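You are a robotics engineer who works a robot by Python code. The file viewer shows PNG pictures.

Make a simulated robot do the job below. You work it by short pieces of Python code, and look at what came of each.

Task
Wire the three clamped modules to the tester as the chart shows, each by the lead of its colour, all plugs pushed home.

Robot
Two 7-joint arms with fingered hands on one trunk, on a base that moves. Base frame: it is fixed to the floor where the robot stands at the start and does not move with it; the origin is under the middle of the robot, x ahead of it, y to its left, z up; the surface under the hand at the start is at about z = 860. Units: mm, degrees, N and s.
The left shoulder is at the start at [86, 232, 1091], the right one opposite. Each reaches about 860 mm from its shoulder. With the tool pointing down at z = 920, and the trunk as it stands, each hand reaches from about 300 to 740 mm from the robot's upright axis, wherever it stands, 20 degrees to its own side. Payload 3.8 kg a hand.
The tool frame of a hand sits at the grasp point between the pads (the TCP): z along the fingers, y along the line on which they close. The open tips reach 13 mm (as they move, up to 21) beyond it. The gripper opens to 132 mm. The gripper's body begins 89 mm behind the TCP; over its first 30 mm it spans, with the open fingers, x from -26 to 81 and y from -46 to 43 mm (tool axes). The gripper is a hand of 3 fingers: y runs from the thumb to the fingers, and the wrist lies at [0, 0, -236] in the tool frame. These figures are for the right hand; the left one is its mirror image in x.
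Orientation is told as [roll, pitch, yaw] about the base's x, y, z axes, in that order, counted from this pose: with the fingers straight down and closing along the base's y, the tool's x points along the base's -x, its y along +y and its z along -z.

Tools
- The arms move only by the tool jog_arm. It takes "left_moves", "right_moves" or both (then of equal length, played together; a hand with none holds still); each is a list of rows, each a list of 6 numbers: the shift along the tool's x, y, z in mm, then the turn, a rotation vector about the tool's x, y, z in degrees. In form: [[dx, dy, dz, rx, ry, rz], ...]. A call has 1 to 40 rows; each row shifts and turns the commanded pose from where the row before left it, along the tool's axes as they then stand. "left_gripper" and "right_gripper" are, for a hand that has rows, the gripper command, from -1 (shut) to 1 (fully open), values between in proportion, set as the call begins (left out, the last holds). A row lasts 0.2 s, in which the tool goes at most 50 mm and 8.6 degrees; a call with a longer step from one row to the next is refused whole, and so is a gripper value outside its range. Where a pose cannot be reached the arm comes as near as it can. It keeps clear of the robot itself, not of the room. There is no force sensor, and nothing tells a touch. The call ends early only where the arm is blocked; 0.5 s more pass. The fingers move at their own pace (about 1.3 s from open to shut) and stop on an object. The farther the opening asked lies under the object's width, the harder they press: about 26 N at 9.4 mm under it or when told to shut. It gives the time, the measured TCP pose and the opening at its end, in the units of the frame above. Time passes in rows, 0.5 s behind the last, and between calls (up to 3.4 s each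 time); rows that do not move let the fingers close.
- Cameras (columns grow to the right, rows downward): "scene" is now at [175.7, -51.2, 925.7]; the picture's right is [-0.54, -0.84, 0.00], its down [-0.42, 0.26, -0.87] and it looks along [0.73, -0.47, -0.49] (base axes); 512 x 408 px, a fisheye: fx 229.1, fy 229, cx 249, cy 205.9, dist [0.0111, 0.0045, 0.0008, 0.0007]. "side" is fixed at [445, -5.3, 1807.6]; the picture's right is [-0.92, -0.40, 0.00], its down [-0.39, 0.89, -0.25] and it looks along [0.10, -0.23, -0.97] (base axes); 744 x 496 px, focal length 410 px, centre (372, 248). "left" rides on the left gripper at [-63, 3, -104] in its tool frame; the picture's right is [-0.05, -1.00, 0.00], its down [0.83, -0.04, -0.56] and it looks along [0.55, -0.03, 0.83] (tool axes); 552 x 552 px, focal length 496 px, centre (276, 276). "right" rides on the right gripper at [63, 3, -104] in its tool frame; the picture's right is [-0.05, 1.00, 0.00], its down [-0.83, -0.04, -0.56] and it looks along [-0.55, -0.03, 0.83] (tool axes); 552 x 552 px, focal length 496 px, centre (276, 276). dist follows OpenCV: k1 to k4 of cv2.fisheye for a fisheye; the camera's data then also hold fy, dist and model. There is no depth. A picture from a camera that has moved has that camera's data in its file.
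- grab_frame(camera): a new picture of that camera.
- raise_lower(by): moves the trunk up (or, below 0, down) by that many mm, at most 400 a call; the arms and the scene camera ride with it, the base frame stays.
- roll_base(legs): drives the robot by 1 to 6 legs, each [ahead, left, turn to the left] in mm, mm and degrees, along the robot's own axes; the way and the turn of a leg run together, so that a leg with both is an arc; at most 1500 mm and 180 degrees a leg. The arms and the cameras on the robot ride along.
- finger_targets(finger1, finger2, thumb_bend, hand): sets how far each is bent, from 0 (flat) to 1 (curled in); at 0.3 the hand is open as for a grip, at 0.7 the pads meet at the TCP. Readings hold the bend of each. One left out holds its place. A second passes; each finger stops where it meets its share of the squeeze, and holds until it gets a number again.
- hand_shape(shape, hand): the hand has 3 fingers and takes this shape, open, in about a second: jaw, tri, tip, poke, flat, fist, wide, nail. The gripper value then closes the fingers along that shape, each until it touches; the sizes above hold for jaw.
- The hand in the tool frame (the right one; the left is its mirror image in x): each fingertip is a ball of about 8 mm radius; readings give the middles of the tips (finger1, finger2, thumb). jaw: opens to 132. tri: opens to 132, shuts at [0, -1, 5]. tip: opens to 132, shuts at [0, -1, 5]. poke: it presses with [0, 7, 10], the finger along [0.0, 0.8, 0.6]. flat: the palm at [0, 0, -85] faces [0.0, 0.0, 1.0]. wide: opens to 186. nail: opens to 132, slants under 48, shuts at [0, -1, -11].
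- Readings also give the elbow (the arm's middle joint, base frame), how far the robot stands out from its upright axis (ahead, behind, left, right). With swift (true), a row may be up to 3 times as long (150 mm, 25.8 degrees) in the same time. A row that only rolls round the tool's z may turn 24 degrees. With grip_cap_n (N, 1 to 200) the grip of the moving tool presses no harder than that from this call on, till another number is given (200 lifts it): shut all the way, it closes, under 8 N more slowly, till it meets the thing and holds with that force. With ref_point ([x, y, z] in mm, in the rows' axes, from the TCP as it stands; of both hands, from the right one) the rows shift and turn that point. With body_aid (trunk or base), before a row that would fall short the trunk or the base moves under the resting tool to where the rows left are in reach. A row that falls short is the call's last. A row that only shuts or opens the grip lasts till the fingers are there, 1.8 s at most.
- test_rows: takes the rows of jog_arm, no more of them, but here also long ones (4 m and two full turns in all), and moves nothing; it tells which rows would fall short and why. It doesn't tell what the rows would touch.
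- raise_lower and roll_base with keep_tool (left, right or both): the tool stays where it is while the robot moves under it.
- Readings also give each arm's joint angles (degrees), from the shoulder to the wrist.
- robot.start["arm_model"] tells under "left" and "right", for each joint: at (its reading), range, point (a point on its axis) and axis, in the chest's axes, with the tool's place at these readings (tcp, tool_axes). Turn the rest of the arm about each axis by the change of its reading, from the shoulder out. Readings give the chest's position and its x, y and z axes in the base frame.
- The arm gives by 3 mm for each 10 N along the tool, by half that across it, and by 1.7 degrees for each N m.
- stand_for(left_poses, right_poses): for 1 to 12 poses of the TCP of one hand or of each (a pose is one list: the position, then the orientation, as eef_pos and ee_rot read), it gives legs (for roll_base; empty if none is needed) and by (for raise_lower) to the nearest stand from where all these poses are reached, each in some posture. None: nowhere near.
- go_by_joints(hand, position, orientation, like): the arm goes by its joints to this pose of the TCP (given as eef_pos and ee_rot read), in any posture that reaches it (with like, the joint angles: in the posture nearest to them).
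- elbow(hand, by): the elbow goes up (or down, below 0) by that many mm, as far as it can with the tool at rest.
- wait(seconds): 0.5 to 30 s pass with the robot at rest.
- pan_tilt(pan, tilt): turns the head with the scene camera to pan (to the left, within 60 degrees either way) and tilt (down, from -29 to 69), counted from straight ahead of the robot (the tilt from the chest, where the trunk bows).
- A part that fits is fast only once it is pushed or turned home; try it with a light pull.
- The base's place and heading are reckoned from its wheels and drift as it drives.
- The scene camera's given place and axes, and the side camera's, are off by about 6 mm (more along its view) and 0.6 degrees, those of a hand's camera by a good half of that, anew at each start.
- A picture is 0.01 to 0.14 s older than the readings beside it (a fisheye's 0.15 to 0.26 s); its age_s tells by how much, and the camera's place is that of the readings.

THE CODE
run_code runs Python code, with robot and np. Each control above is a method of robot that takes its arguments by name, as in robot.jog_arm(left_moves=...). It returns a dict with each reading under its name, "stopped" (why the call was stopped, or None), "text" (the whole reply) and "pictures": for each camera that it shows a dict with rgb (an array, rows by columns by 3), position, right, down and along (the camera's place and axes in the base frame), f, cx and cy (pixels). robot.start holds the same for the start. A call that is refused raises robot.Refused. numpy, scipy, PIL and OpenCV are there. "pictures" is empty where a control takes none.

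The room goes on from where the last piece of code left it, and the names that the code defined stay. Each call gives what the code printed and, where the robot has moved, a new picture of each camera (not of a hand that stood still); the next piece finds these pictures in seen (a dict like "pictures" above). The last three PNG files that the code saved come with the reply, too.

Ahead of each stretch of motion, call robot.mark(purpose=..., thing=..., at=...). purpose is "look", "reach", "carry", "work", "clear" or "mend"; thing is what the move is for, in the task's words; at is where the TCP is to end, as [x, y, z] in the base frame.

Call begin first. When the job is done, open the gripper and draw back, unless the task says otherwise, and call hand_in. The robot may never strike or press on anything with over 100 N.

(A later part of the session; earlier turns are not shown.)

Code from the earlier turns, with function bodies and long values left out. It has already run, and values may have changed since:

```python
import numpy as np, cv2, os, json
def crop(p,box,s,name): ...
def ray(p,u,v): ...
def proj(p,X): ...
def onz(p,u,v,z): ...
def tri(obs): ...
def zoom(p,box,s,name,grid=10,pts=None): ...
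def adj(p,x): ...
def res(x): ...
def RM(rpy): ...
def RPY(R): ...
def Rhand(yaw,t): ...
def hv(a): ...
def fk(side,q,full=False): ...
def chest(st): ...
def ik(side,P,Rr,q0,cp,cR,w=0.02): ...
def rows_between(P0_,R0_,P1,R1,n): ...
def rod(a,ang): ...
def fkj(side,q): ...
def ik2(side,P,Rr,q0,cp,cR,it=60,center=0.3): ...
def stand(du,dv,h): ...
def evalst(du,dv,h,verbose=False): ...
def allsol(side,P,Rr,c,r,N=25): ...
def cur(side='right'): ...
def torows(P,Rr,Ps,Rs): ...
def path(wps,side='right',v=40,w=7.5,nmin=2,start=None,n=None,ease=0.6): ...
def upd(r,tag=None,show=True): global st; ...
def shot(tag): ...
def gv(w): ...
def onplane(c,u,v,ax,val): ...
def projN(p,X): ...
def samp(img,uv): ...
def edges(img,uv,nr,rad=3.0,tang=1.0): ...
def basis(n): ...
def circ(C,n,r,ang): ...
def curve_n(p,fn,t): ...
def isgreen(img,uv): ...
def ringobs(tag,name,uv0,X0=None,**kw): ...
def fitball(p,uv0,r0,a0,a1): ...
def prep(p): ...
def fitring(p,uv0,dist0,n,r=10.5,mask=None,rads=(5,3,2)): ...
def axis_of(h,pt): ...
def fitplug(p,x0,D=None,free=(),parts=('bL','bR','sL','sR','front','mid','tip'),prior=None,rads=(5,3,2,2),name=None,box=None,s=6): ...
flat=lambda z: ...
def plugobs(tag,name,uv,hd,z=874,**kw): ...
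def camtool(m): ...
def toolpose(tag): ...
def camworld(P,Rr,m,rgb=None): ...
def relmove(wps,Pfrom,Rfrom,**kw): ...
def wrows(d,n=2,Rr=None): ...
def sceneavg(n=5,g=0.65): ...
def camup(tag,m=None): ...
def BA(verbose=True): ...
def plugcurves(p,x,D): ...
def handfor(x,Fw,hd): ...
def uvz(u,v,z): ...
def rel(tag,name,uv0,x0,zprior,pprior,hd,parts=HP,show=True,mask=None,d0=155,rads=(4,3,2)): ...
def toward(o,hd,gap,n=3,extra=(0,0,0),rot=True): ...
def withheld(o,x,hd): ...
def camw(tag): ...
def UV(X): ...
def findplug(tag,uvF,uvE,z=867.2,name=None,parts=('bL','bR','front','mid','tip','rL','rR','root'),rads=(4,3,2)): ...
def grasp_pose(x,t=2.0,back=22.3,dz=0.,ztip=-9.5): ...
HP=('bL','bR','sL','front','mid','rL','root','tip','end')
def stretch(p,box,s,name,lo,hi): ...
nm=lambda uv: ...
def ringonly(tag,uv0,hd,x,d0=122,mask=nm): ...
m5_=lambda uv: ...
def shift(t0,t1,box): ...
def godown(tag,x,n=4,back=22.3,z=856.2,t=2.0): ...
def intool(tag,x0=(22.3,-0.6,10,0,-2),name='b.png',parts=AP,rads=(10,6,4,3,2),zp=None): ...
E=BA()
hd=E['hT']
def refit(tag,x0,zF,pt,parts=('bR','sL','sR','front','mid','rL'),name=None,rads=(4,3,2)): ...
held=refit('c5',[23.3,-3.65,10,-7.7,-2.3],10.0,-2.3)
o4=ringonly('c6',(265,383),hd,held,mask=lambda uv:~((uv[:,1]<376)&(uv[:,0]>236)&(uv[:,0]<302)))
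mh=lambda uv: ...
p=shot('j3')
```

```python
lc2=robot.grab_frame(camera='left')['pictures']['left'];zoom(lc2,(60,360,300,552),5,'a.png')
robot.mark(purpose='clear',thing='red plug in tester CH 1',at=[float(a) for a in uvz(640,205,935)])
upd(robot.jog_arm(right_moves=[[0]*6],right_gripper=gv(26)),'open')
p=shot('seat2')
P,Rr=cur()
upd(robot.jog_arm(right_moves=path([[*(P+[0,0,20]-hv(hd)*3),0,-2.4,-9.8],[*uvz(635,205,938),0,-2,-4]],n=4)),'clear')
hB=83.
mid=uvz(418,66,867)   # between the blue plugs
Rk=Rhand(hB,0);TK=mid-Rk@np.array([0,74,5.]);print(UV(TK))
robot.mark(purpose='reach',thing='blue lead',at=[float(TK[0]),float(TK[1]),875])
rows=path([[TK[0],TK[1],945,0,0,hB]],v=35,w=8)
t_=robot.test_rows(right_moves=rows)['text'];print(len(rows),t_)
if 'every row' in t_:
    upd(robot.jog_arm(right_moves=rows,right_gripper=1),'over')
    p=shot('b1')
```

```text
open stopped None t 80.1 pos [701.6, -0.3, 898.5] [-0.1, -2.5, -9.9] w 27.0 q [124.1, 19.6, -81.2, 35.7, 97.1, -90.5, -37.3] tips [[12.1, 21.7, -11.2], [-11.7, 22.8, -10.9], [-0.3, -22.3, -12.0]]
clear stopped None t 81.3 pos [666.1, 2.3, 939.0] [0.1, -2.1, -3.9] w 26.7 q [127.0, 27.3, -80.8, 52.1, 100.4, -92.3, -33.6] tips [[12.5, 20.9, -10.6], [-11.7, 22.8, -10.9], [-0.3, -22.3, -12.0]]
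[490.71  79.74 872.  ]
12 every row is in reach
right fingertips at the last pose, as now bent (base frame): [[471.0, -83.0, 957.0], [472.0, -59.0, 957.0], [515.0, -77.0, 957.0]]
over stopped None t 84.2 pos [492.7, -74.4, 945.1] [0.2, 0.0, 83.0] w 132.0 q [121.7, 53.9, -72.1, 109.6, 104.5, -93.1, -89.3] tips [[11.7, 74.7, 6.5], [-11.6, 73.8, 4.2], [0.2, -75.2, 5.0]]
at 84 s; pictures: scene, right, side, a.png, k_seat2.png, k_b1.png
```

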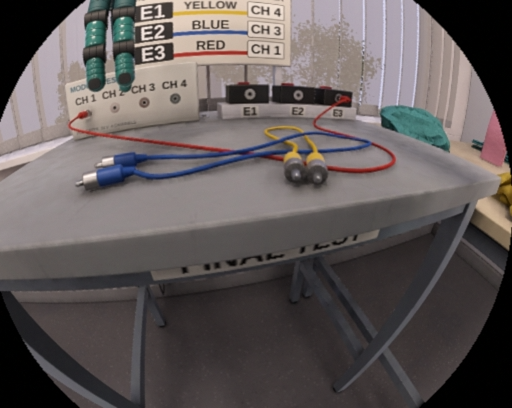

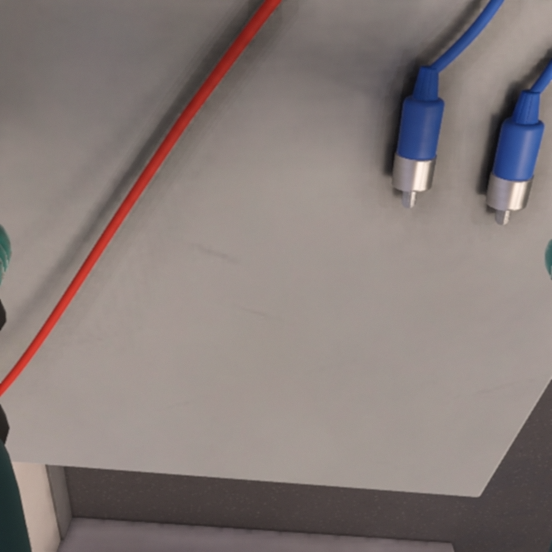

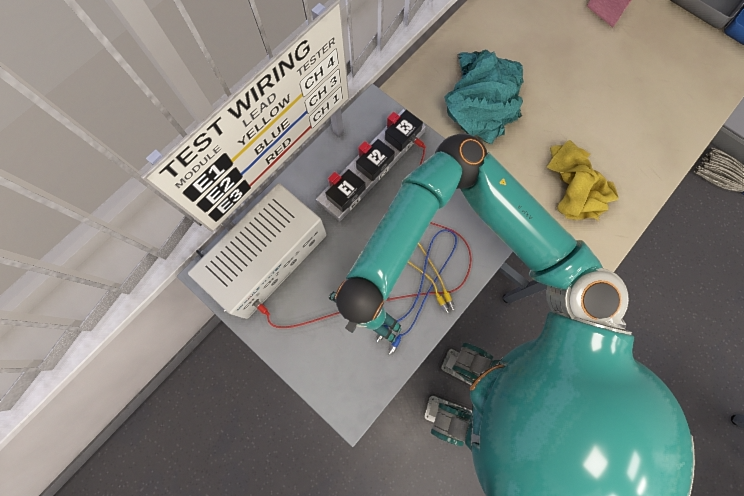

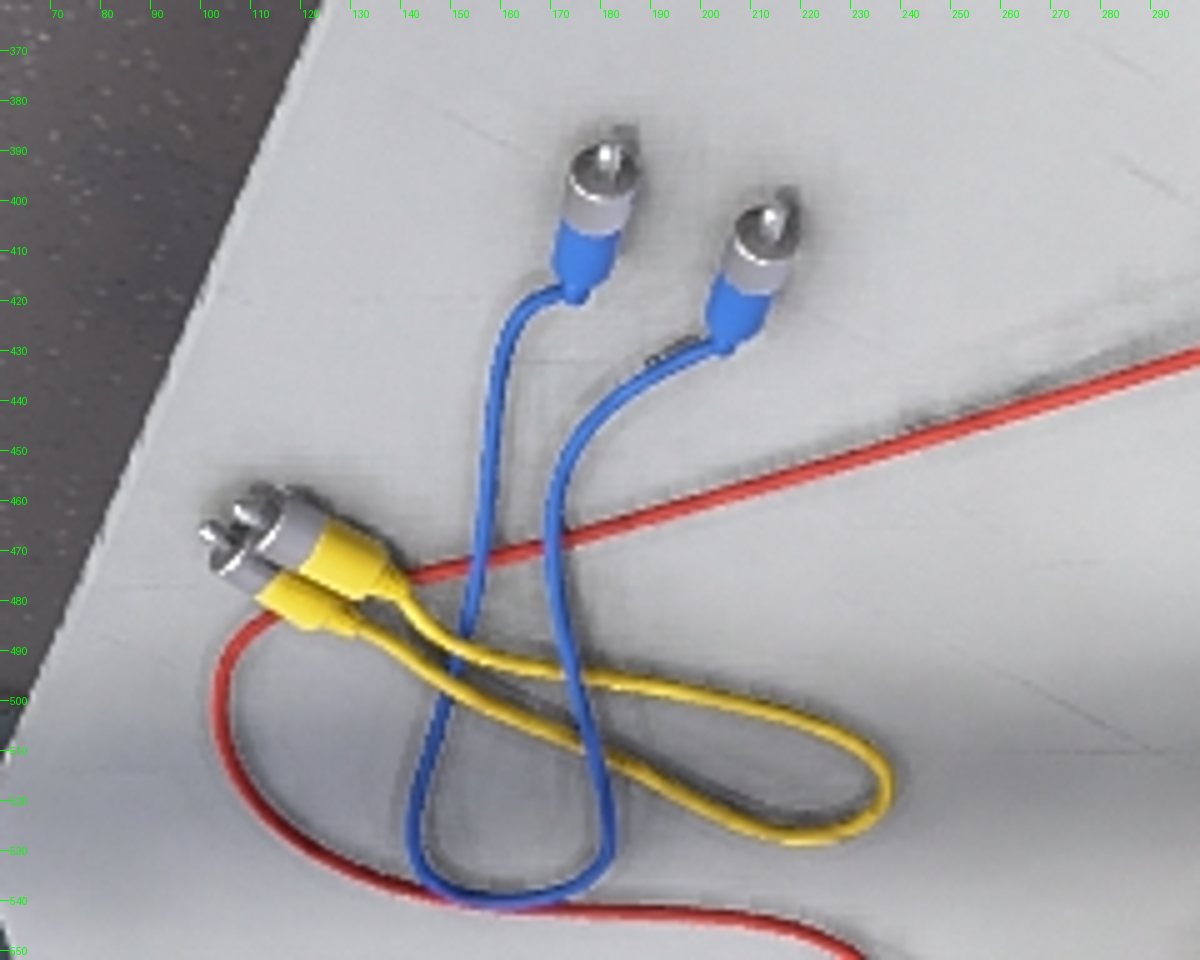

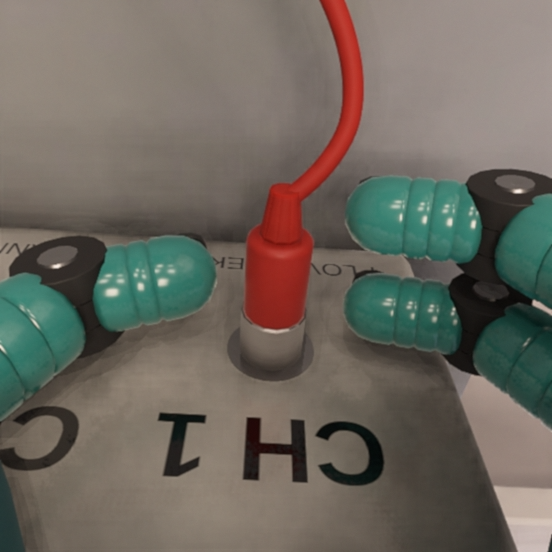

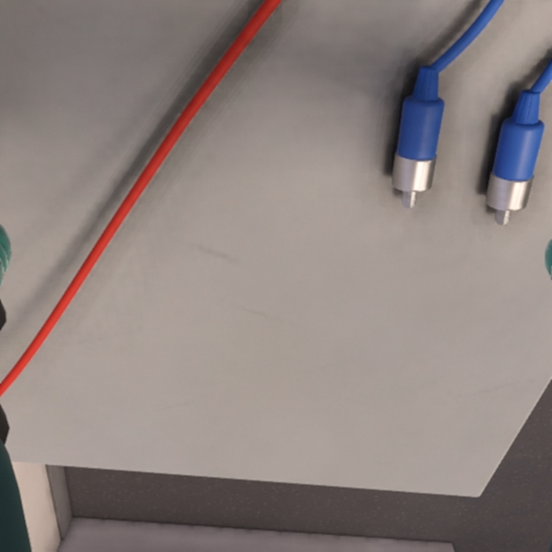

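```python
xb2=findplug('b1',(412.5,184),(429,70),name='a.png');xb1=findplug('b1',(507.5,203),(530,93))
cw=camw('b1');red=[onz(cw,*uv,862.2) for uv in[(272,0),(183,122),(100,248),(45,330),(0,392)]]
for q in red: print('red',UV(q))
print('edge',UV(onz(cw,480,496,860.3)),UV(onz(cw,551,379,860.3)))
hB=(xb1[3]+xb2[3])/2;Rk=Rhand(hB,0)
mid=(xb1[:3]-hv(xb1[3])*16+xb2[:3]-hv(xb2[3])*16)/2
TK=mid-Rk@np.array([0,74.8,5.]);TK[2]=874.3;print(UV(TK),'thumb',UV(TK+Rk@[0,-75,4]),'gap',(xb1[:3]-xb2[:3])@hv(hB+90))
```

```text
b1 plug [445.54 -47.05 867.18  79.98  -0.02] uv [438.75  90.64 867.18] rms 0.60 len 41.4
b1 plug [408.96 -32.55 867.18  82.64  -0.03] uv [399.49  93.33 867.18] rms 0.74 len 42.0
red [499.96  36.26 862.2 ]
red [527.39  79.67 862.2 ]
red [560.95 138.26 862.2 ]
red [589.75 187.8  862.2 ]
red [618.24 233.97 862.2 ]
edge [332.45 294.28 860.3 ] [332.94 189.35 860.3 ]
[495.5  87.9 874.3] thumb [569.58  99.65 870.3 ] gap 38.35002438947803
at 84 s; pictures: a.png
```

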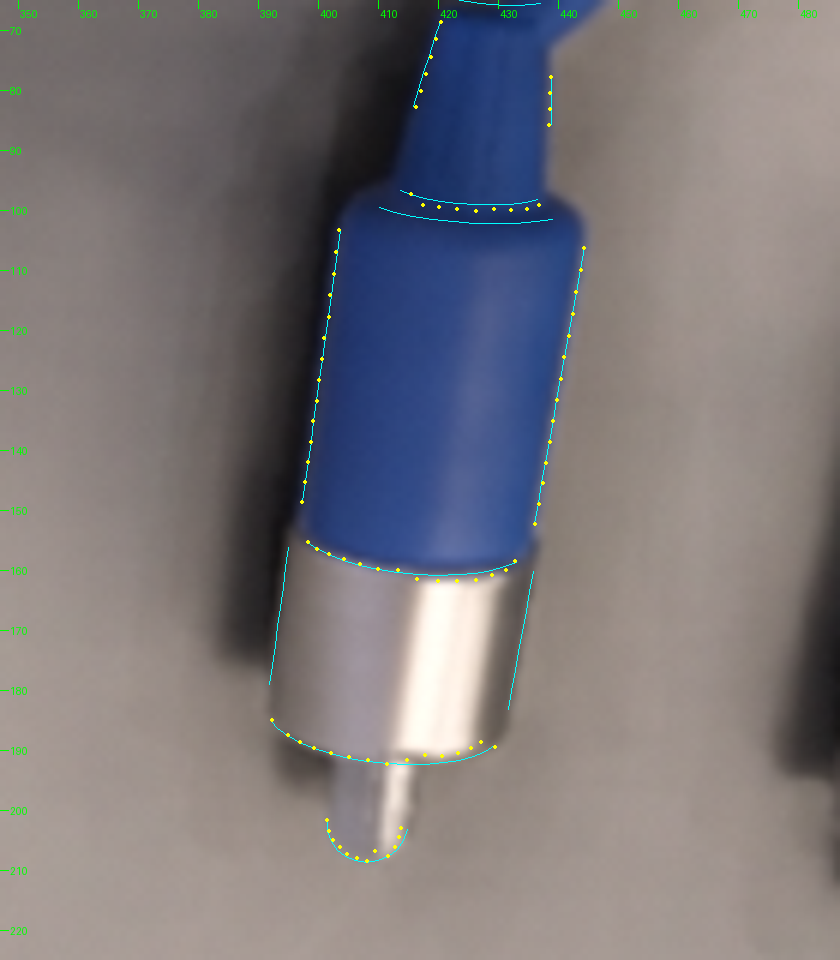

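```python
Rk=RM([-3,0,hB]);TK=np.array([mid[0],mid[1],869.3])-Rk@np.array([0,74.5,5.]);print(TK)
P,Rr=toolpose('b1')
r1=relmove([[TK[0],TK[1],900,-3,0,hB],[*TK,-3,0,hB]],P,Rr,n=6)
upd(robot.jog_arm(right_moves=r1),'down')
p=shot('b2')
```

```text
[498.12 -66.81 878.19]
down stopped None t 85.8 pos [497.4, -66.2, 878.7] [-3.4, -0.1, 81.4] w 132.0 q [116.2, 51.2, -76.1, 112.9, 93.5, -87.7, -83.8] tips [[11.7, 74.7, 6.5], [-11.6, 73.8, 4.2], [0.2, -75.2, 5.0]]
at 86 s; pictures: scene, right, side, k_b2.png
```

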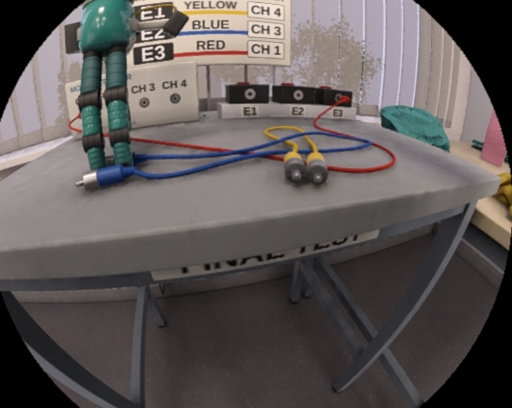

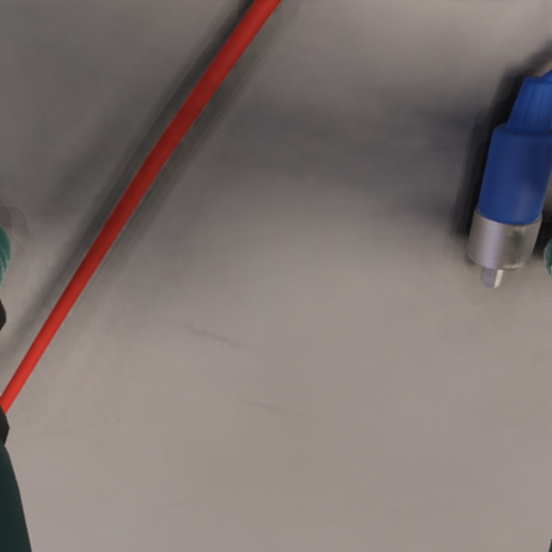

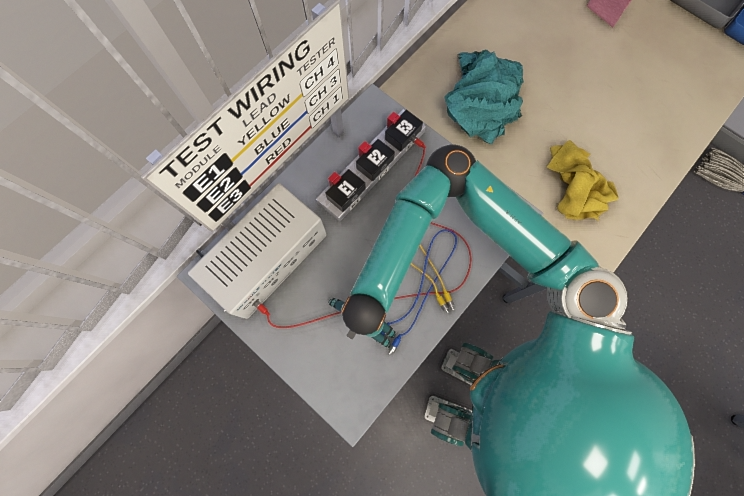

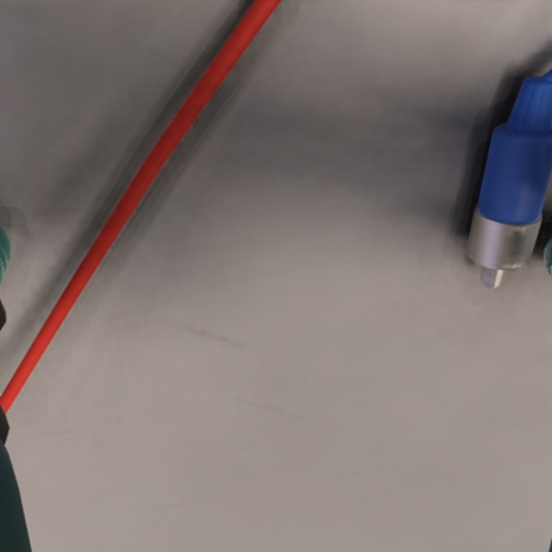

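```python
s_=hv(hB+90)
rows=[wrows(s_*a+[0,0,b],1)[0] for a,b in((5,0),(8,0),(8,0),(6,0),(3,0),(-1,6),(0,14))]
upd(robot.jog_arm(right_moves=rows),'part')
G=xb2[:3]-hv(xb2[3])*22.3
rows=path([[G[0],G[1],899,0,-2,xb2[3]]],n=5)+[[0]*6]*4
upd(robot.jog_arm(right_moves=rows,right_gripper=gv(26)),'over')
```

```text
part stopped None t 87.6 pos [468.0, -62.3, 900.7] [-3.3, -0.1, 81.3] w 132.0 q [118.7, 51.5, -74.8, 117.7, 96.5, -88.9, -78.5] tips [[11.7, 74.7, 6.5], [-11.6, 73.8, 4.2], [0.2, -75.2, 5.0]]
over stopped None t 89.9 pos [443.0, -68.4, 897.2] [0.2, -1.6, 79.7] w 27.3 q [116.8, 54.2, -73.2, 122.0, 99.1, -87.3, -75.7] tips [[11.8, 19.6, -11.1], [-11.8, 20.5, -10.6], [-0.1, -23.1, -12.2]]
at 90 s; pictures: scene, right, side
```

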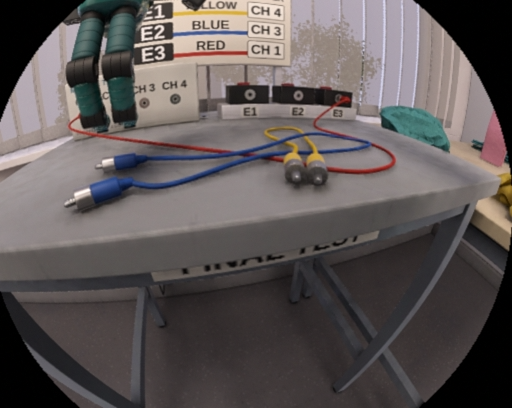

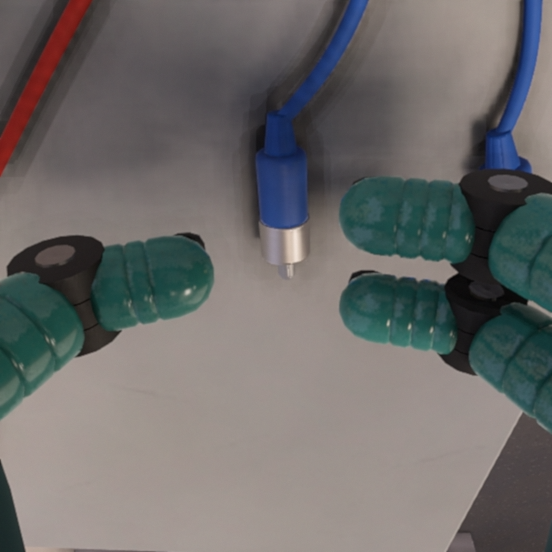

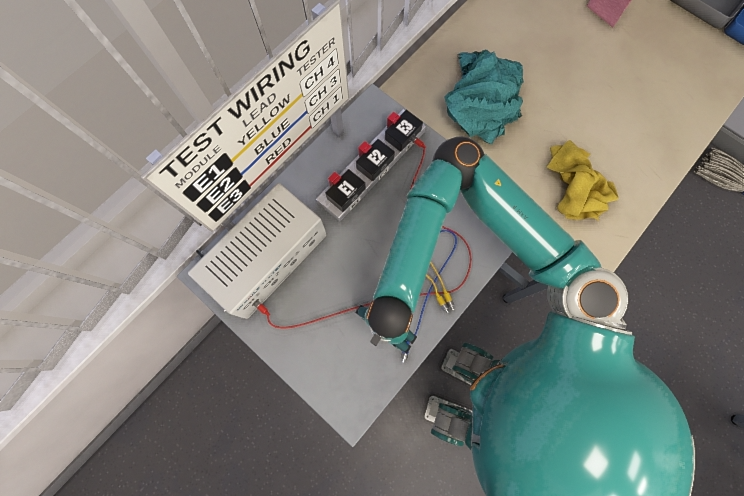

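```python
p=shot('b3')
x=findplug('b3',(286,253),(279,116),name='a.png');print('B1 end',UV(onz(camw('b3'),499,134,867.2)))
rows=godown('b3',x,n=5,back=22.6)
upd(robot.jog_arm(right_moves=rows),'down')
p=shot('b4')
xt=intool('b4')
```

```text
b3 plug [445.92 -45.85 867.16  79.59  -0.04] uv [438.75  91.9  867.16] rms 0.61 len 42.3
B1 end [385.29  50.61 867.2 ]
down stopped None t 91.2 pos [439.3, -68.7, 857.4] [-0.1, -2.2, 79.7] w 26.7 q [114.8, 53.7, -77.1, 123.8, 94.1, -83.4, -74.2] tips [[12.1, 20.8, -11.0], [-11.8, 20.5, -10.6], [0.2, -22.1, -11.5]]
b4 in tool [23.09 -2.11  9.8  -0.4  -2.48] rms 0.65 tcp z 857.3
at 91 s; pictures: scene, right, side, a.png, k_b4.png, b.png
```

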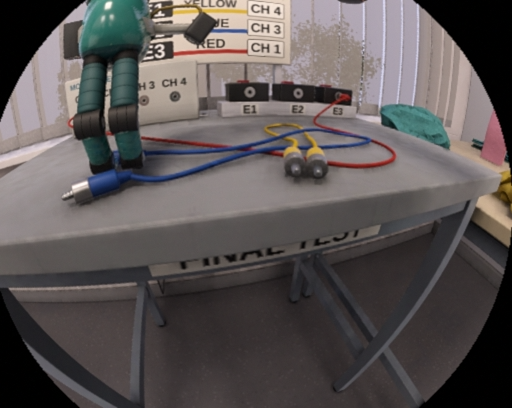

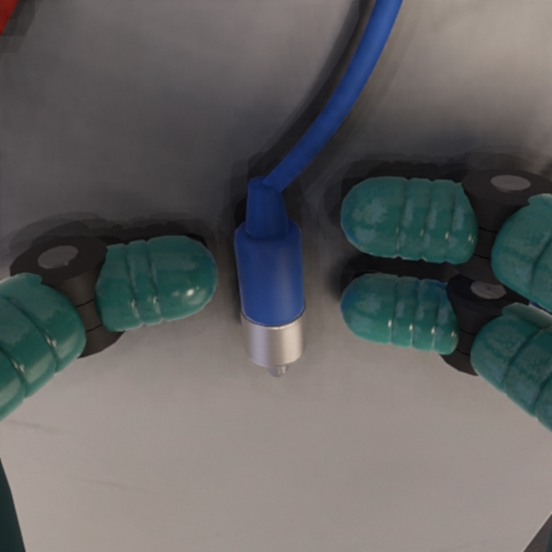

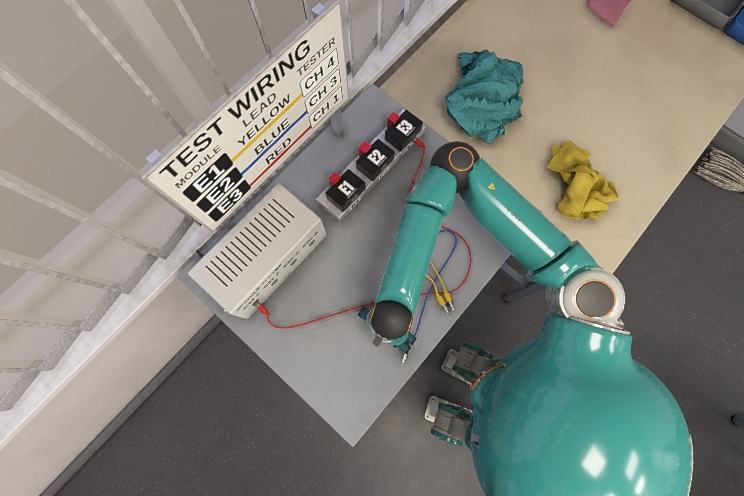

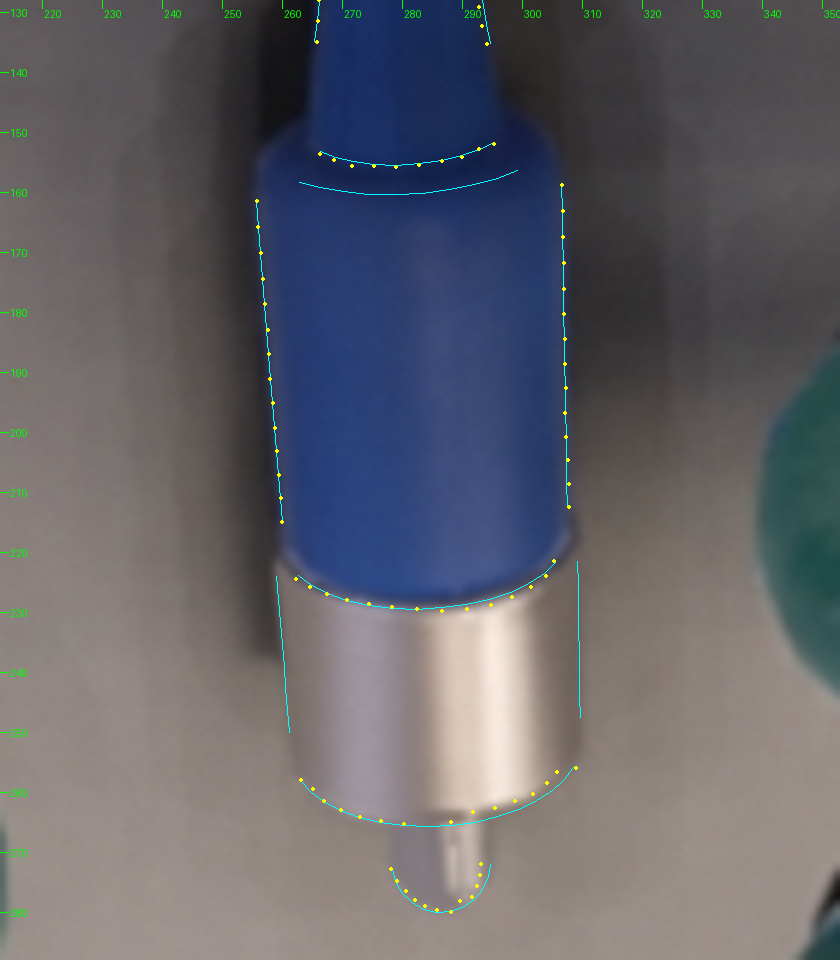

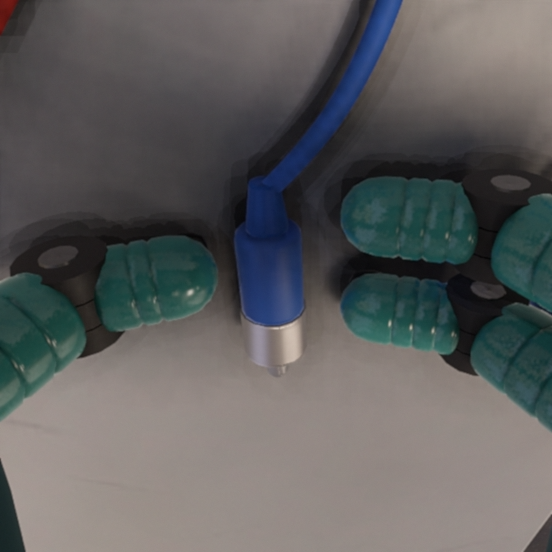

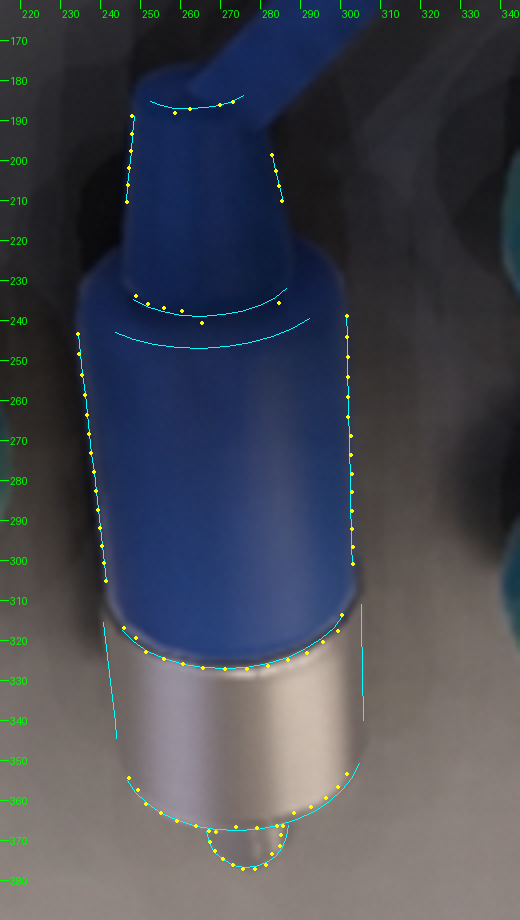

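```python
upd(robot.jog_arm(right_moves=[[-0.9,-0.7,0.4,0,0,0]]+[[0]*6]*5,right_gripper=-1),'grip')
p=shot('g5')
xg=intool('g5',(23,-3.6,10.2,-7.5,-2),parts=HP,zp=10.2,rads=(6,4,3,2))
hd=E['hM'];held=np.array([xg[0],xg[1],10.2,xg[3]-0.3,-2.1])
pre=handfor(held,E['so']['E2']+[0,0,0.5]-hv(hd)*(10+13),hd);print(np.array(pre),UV(pre[:3]))
P,Rr=toolpose('g5')
rows=relmove([[*(P+[0,0,18]),0,-2,78],[*uvz(500,-20,935),0,-2,48],[*uvz(585,-175,925),0,-2,3],pre],P,Rr,v=32,w=7);print(len(rows))
print(robot.test_rows(right_moves=rows)['text'])
```

```text
grip stopped None t 92.9 pos [442.0, -68.0, 856.9] [-0.1, -2.2, 79.6] w 8.7 q [114.7, 53.5, -77.1, 123.4, 94.0, -83.3, -74.4] tips [[11.4, 11.1, -12.1], [-11.8, 10.6, -12.0], [0.1, -13.0, -13.2]]
g5 in tool [23.06 -2.81 11.47 -7.51 -1.82] rms 0.81 tcp z 856.9
[ 548.79 -403.56  900.28    0.     -2.12   -9.88] [ 645.51 -217.61  900.28]
15
every row is in reach
right fingertips at the last pose, as now bent (base frame): [[537.0, -390.0, 911.0], [561.0, -396.0, 912.0], [545.0, -416.0, 913.0]]
at 93 s; pictures: scene, right, side, k_g5.png, b.png
```

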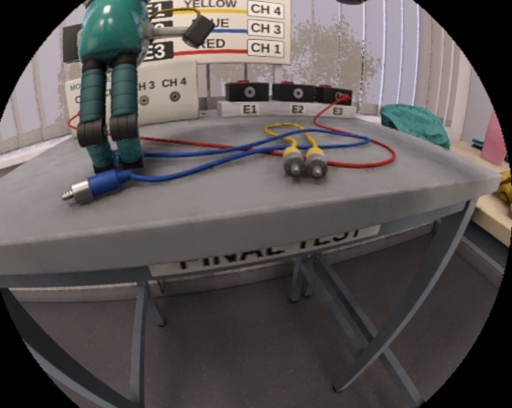

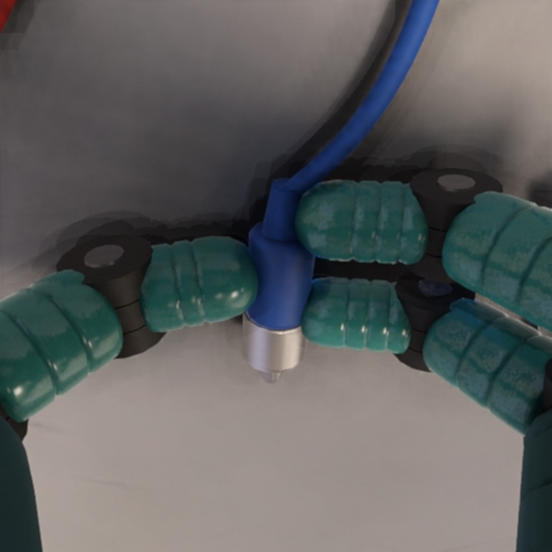

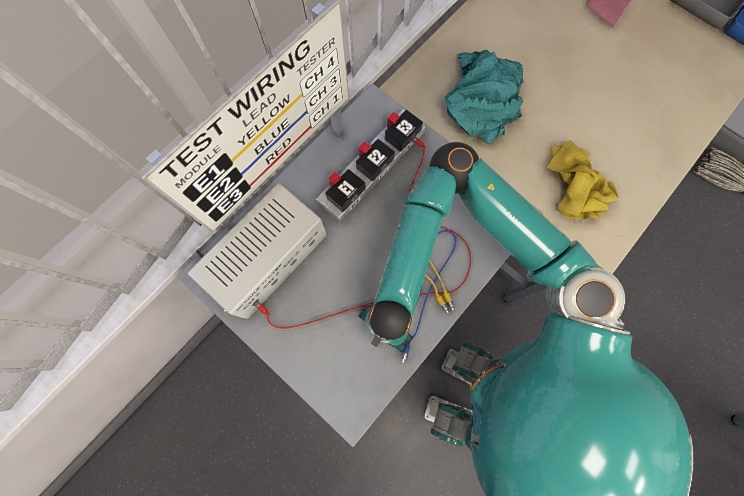

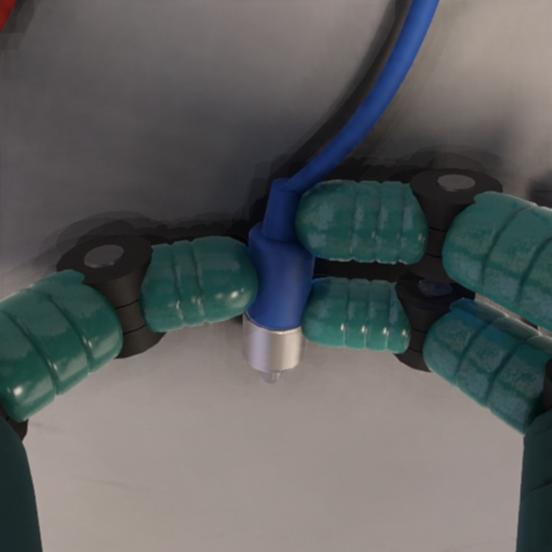

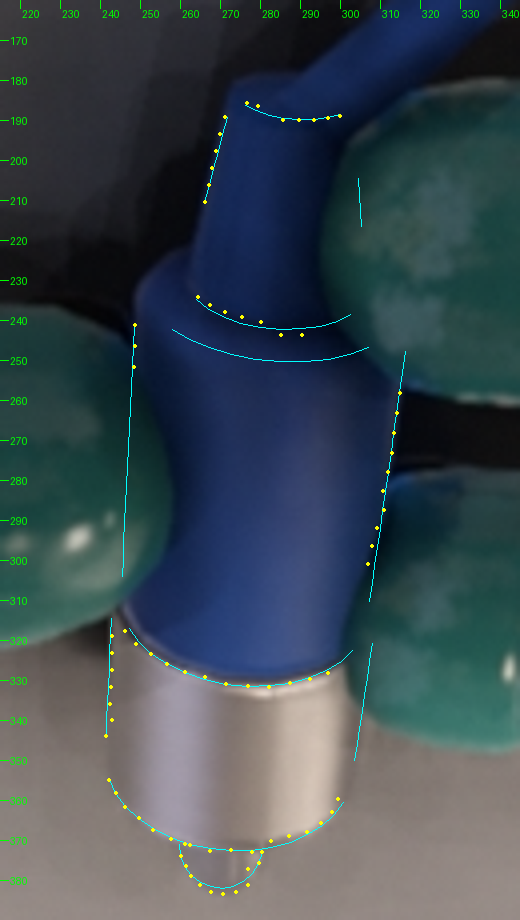

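```python
robot.mark(purpose='carry',thing='blue lead to module E2',at=[float(a) for a in pre[:3]])
upd(robot.jog_arm(right_moves=rows),'carry')
p=shot('c7')
zoom(p,(190,160,370,470),3,'b.png')
```

```text
carry stopped None t 96.3 pos [547.9, -403.8, 899.9] [0.1, -2.3, -10.2] w 7.8 q [109.7, 96.3, -80.3, 103.7, 101.3, -83.8, -47.3] tips [[12.1, 10.4, -11.1], [-11.8, 9.8, -10.5], [0.1, -13.0, -13.2]]
at 96 s; pictures: scene, right, side, k_c7.png, b.png
```

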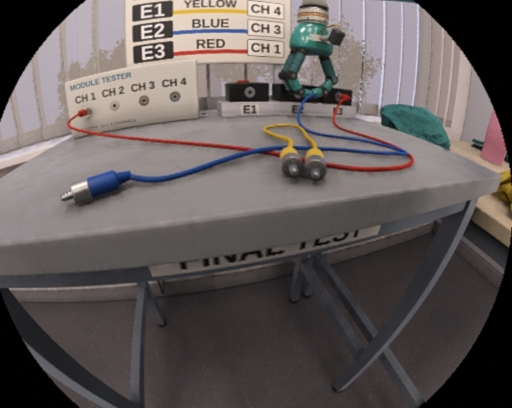

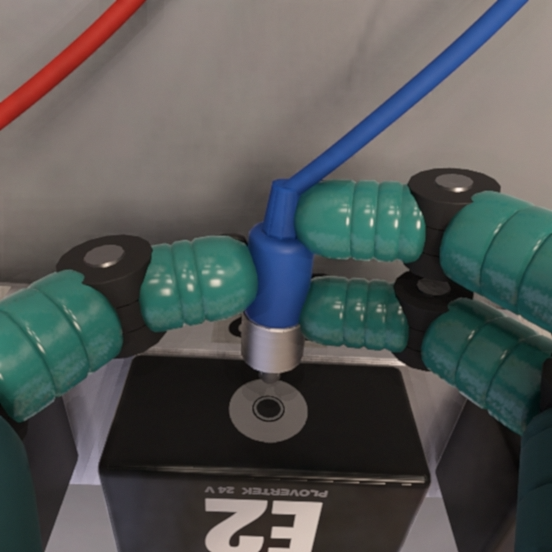

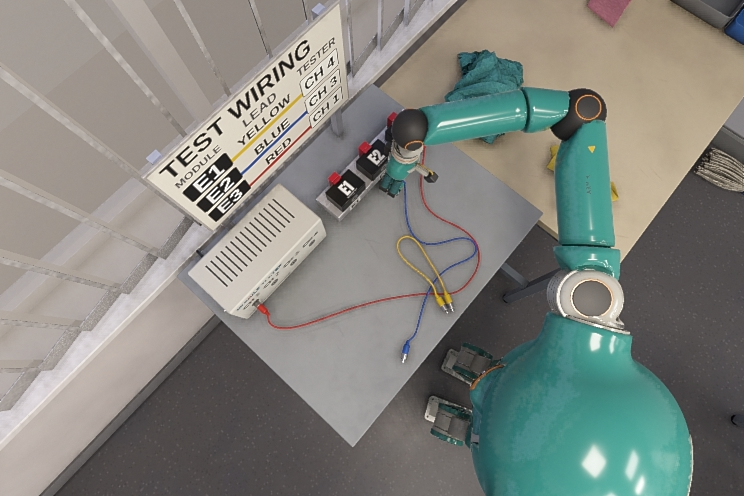

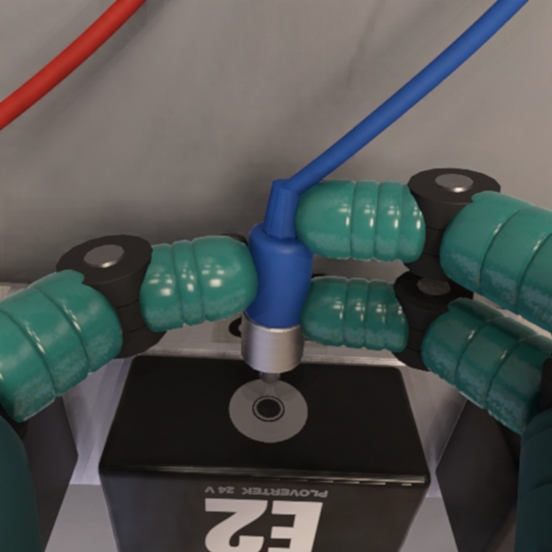

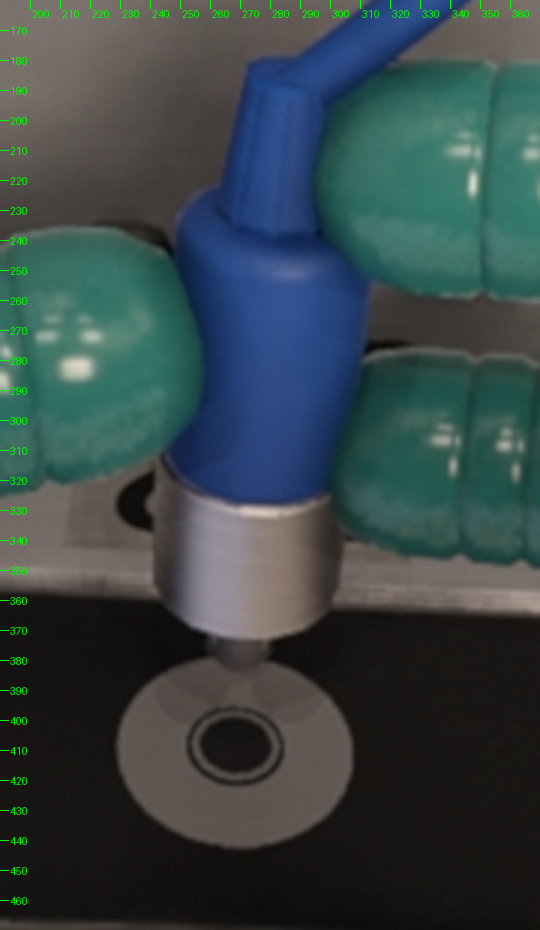

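```python
def measure(tag,uv0,hd,x0,zF=10.2,pt=-2.0,d0=130,ymask=386):
    x=refit(tag,x0,zF,pt,parts=('bR','sL','sR','front','mid','rL','tip'),name='b.png',rads=(5,3,2))
    o=ringonly(tag,uv0,hd,x,d0=d0,mask=lambda uv:~((uv[:,1]<ymask)&(uv[:,0]>245)&(uv[:,0]<295)))
    return x,o
held,o=measure('c7',(268.5,409),hd,[24,-2.9,10.2,-7.6,-2])
xf,rms,_=fitplug(camup('c7'),held,parts=('bL','bR','sL','sR','front','mid','rL','tip'),prior=lambda x:np.array([(x[4]+2)*0.5]),rads=(3,2));print('free',xf,rms)
rows=toward(o,hd,2.5,extra=(0,0,-0.1));print(np.array(rows).sum(0))
```

```text
c7 held [24.42 -3.04 10.2  -7.84 -2.  ] rms 0.80
ring [ 593.   -416.66  910.79] [ 691.6  -216.65  910.79] px [268.54 408.57] rms 0.11 57
 socket-tip (along,left,up) [11.67  0.72 -0.01] plug heading -17.9 pitch 0.3
free [24.99 -3.08  9.97 -7.95  0.64] 0.7255256365207001
[-9.11 -0.65  0.29 -0.05  0.28 -0.26]
at 96 s; pictures: b.png, a.png
```

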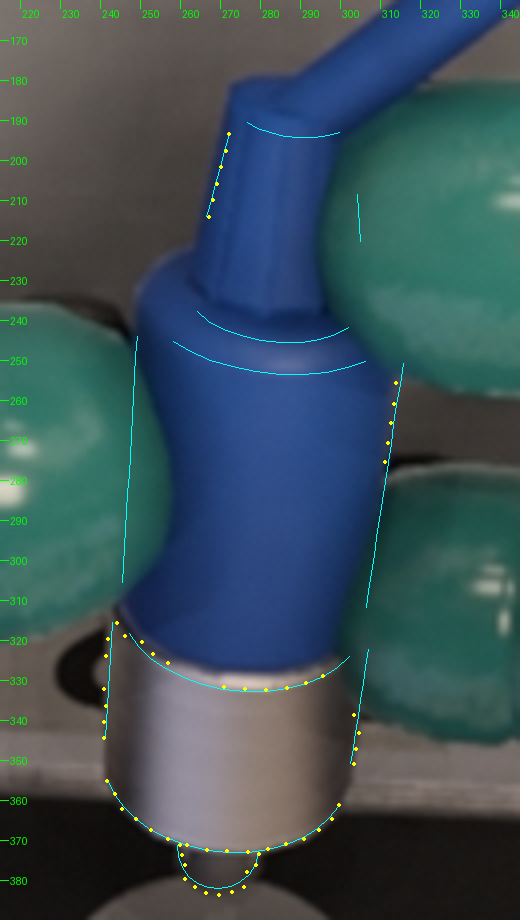

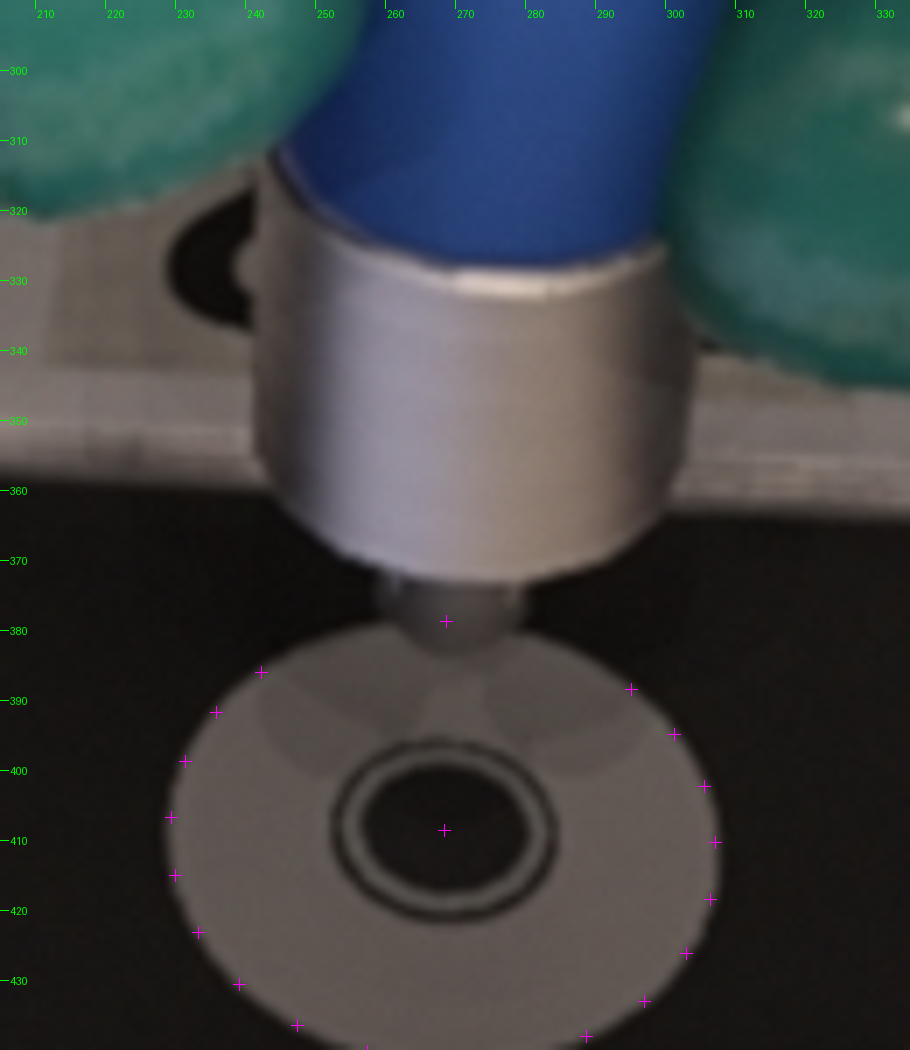

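```python
held=np.array([24.85,-3.07,10.1,-7.93,0.0]);o=withheld(o,held,hd)
rows=toward(o,hd,2.5,extra=(0,0,-0.1));print(np.array(rows).sum(0))
upd(robot.jog_arm(right_moves=rows),'near')
p=shot('c8')
o4=ringonly('c8',(268,388),hd,held,mask=lambda uv:~((uv[:,1]<378)&(uv[:,0]>238)&(uv[:,0]<305)))
```

```text
socket-tip (along,left,up) [11.24  0.71 -0.27] plug heading -18.1 pitch 2.3
[-8.33 -0.63 -0.79 -0.31  2.26 -0.35]
near stopped None t 97.1 pos [556.3, -404.4, 900.5] [0.4, -0.3, -10.0] w 7.8 q [109.7, 94.1, -80.1, 99.7, 102.6, -85.7, -49.6] tips [[12.1, 10.4, -11.1], [-11.8, 9.8, -10.5], [0.1, -13.0, -13.2]]
ring [ 593.36 -416.34  911.08] [ 691.85 -216.23  911.08] px [265.52 389.22] rms 0.12 50
 socket-tip (along,left,up) [ 3.1  -0.61  0.08] plug heading -17.7 pitch 0.4
at 97 s; pictures: scene, right, side, k_c8.png, a.png
```

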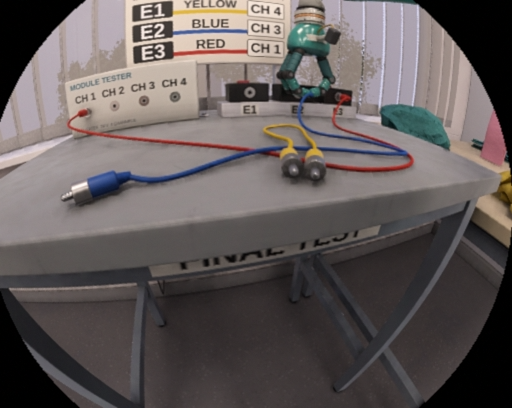

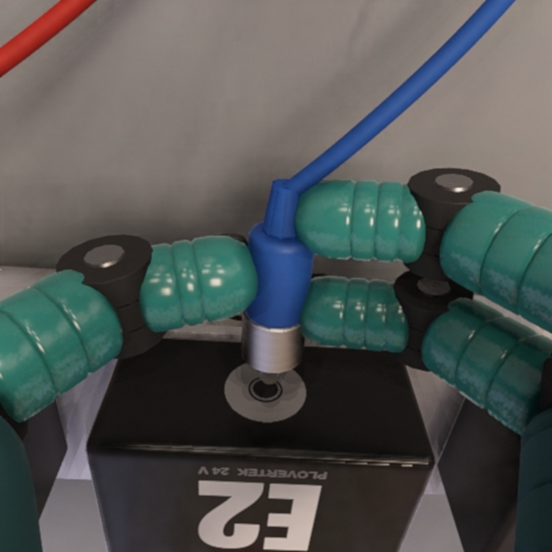

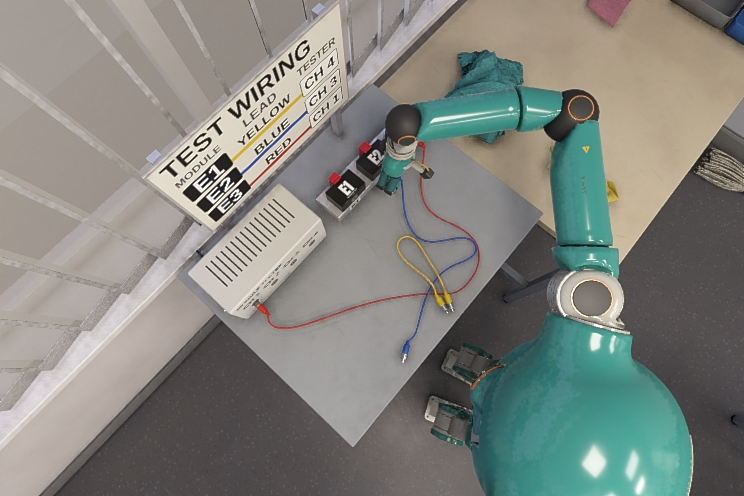

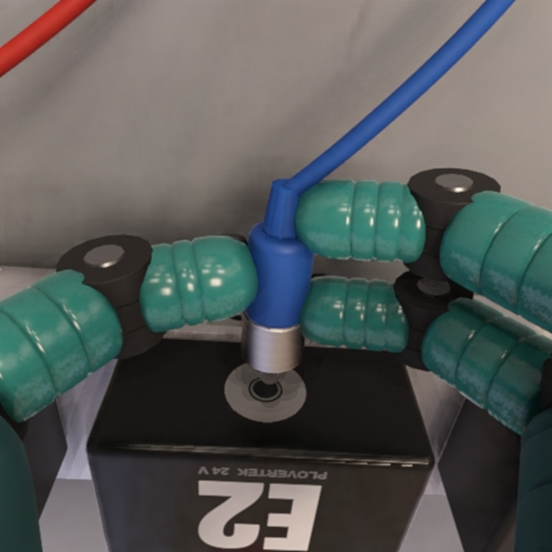

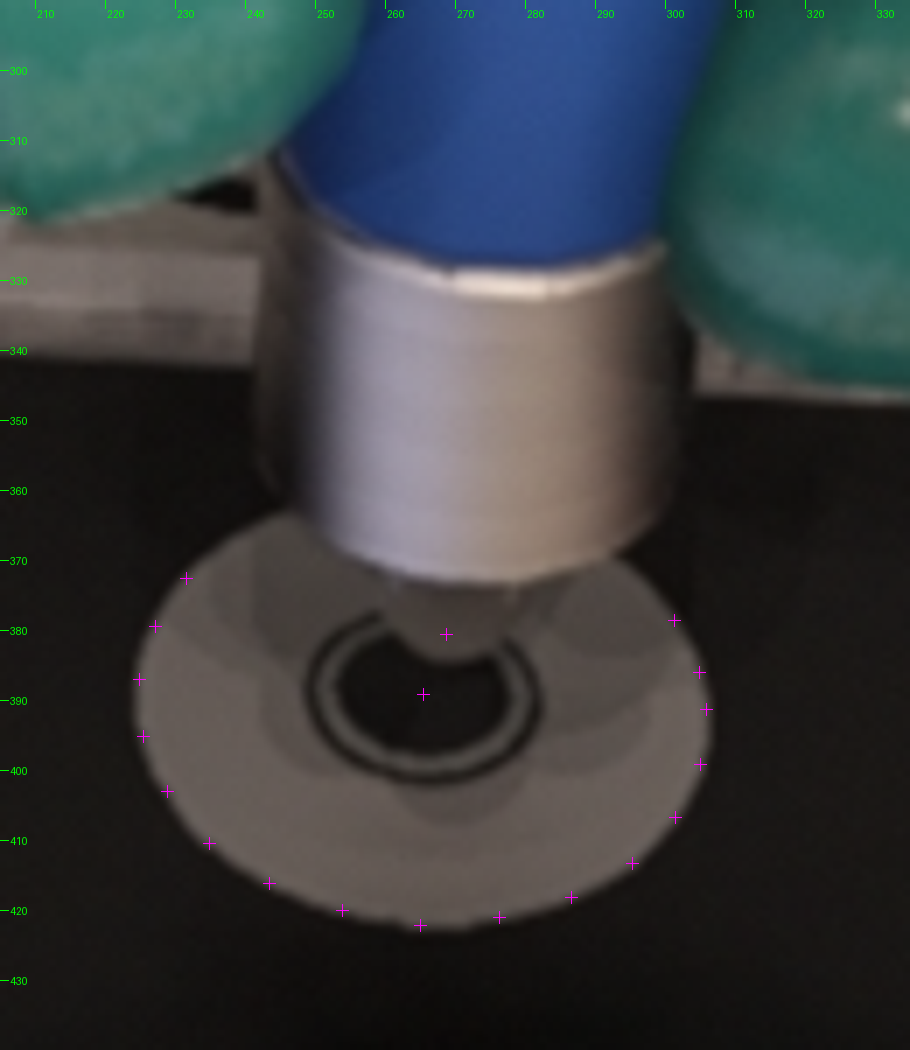

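```python
robot.mark(purpose='work',thing='blue plug into module E2',at=[float(a) for a in o4['P']+hv(hd)*13])
upd(robot.jog_arm(right_moves=wrows(hv(hd)*1.6-hv(hd+90)*0.6+[0,0,-0.3],1)+wrows(hv(hd)*5.0,2)),'in1')
p=shot('k1')
o5=ringonly('k1',(268,372),hd,held,d0=118,mask=lambda uv:~((uv[:,1]<376)&(uv[:,0]>234)&(uv[:,0]<308)))
print('plug rear shift',shift('c8','k1',(245,170,290,240)),'shell joint',shift('c8','k1',(255,317,295,337)))
```

```text
in1 stopped None t 98.0 pos [561.0, -408.2, 900.4] [0.4, -0.3, -9.9] w 7.8 q [109.6, 93.4, -80.0, 98.0, 102.5, -85.9, -50.6] tips [[12.1, 10.4, -11.1], [-11.8, 9.8, -10.5], [0.1, -13.0, -13.2]]
ring [ 592.28 -416.49  910.68] [ 690.87 -216.7   910.68] px [271.65 372.4 ] rms 0.12 46
 socket-tip (along,left,up) [-3.19  0.5   0.22] plug heading -17.7 pitch 0.3
plug rear shift [-0.09 -0.1   0.98] shell joint [ 0.23 -0.    0.99]
at 98 s; pictures: scene, right, side, k_k1.png, a.png
```

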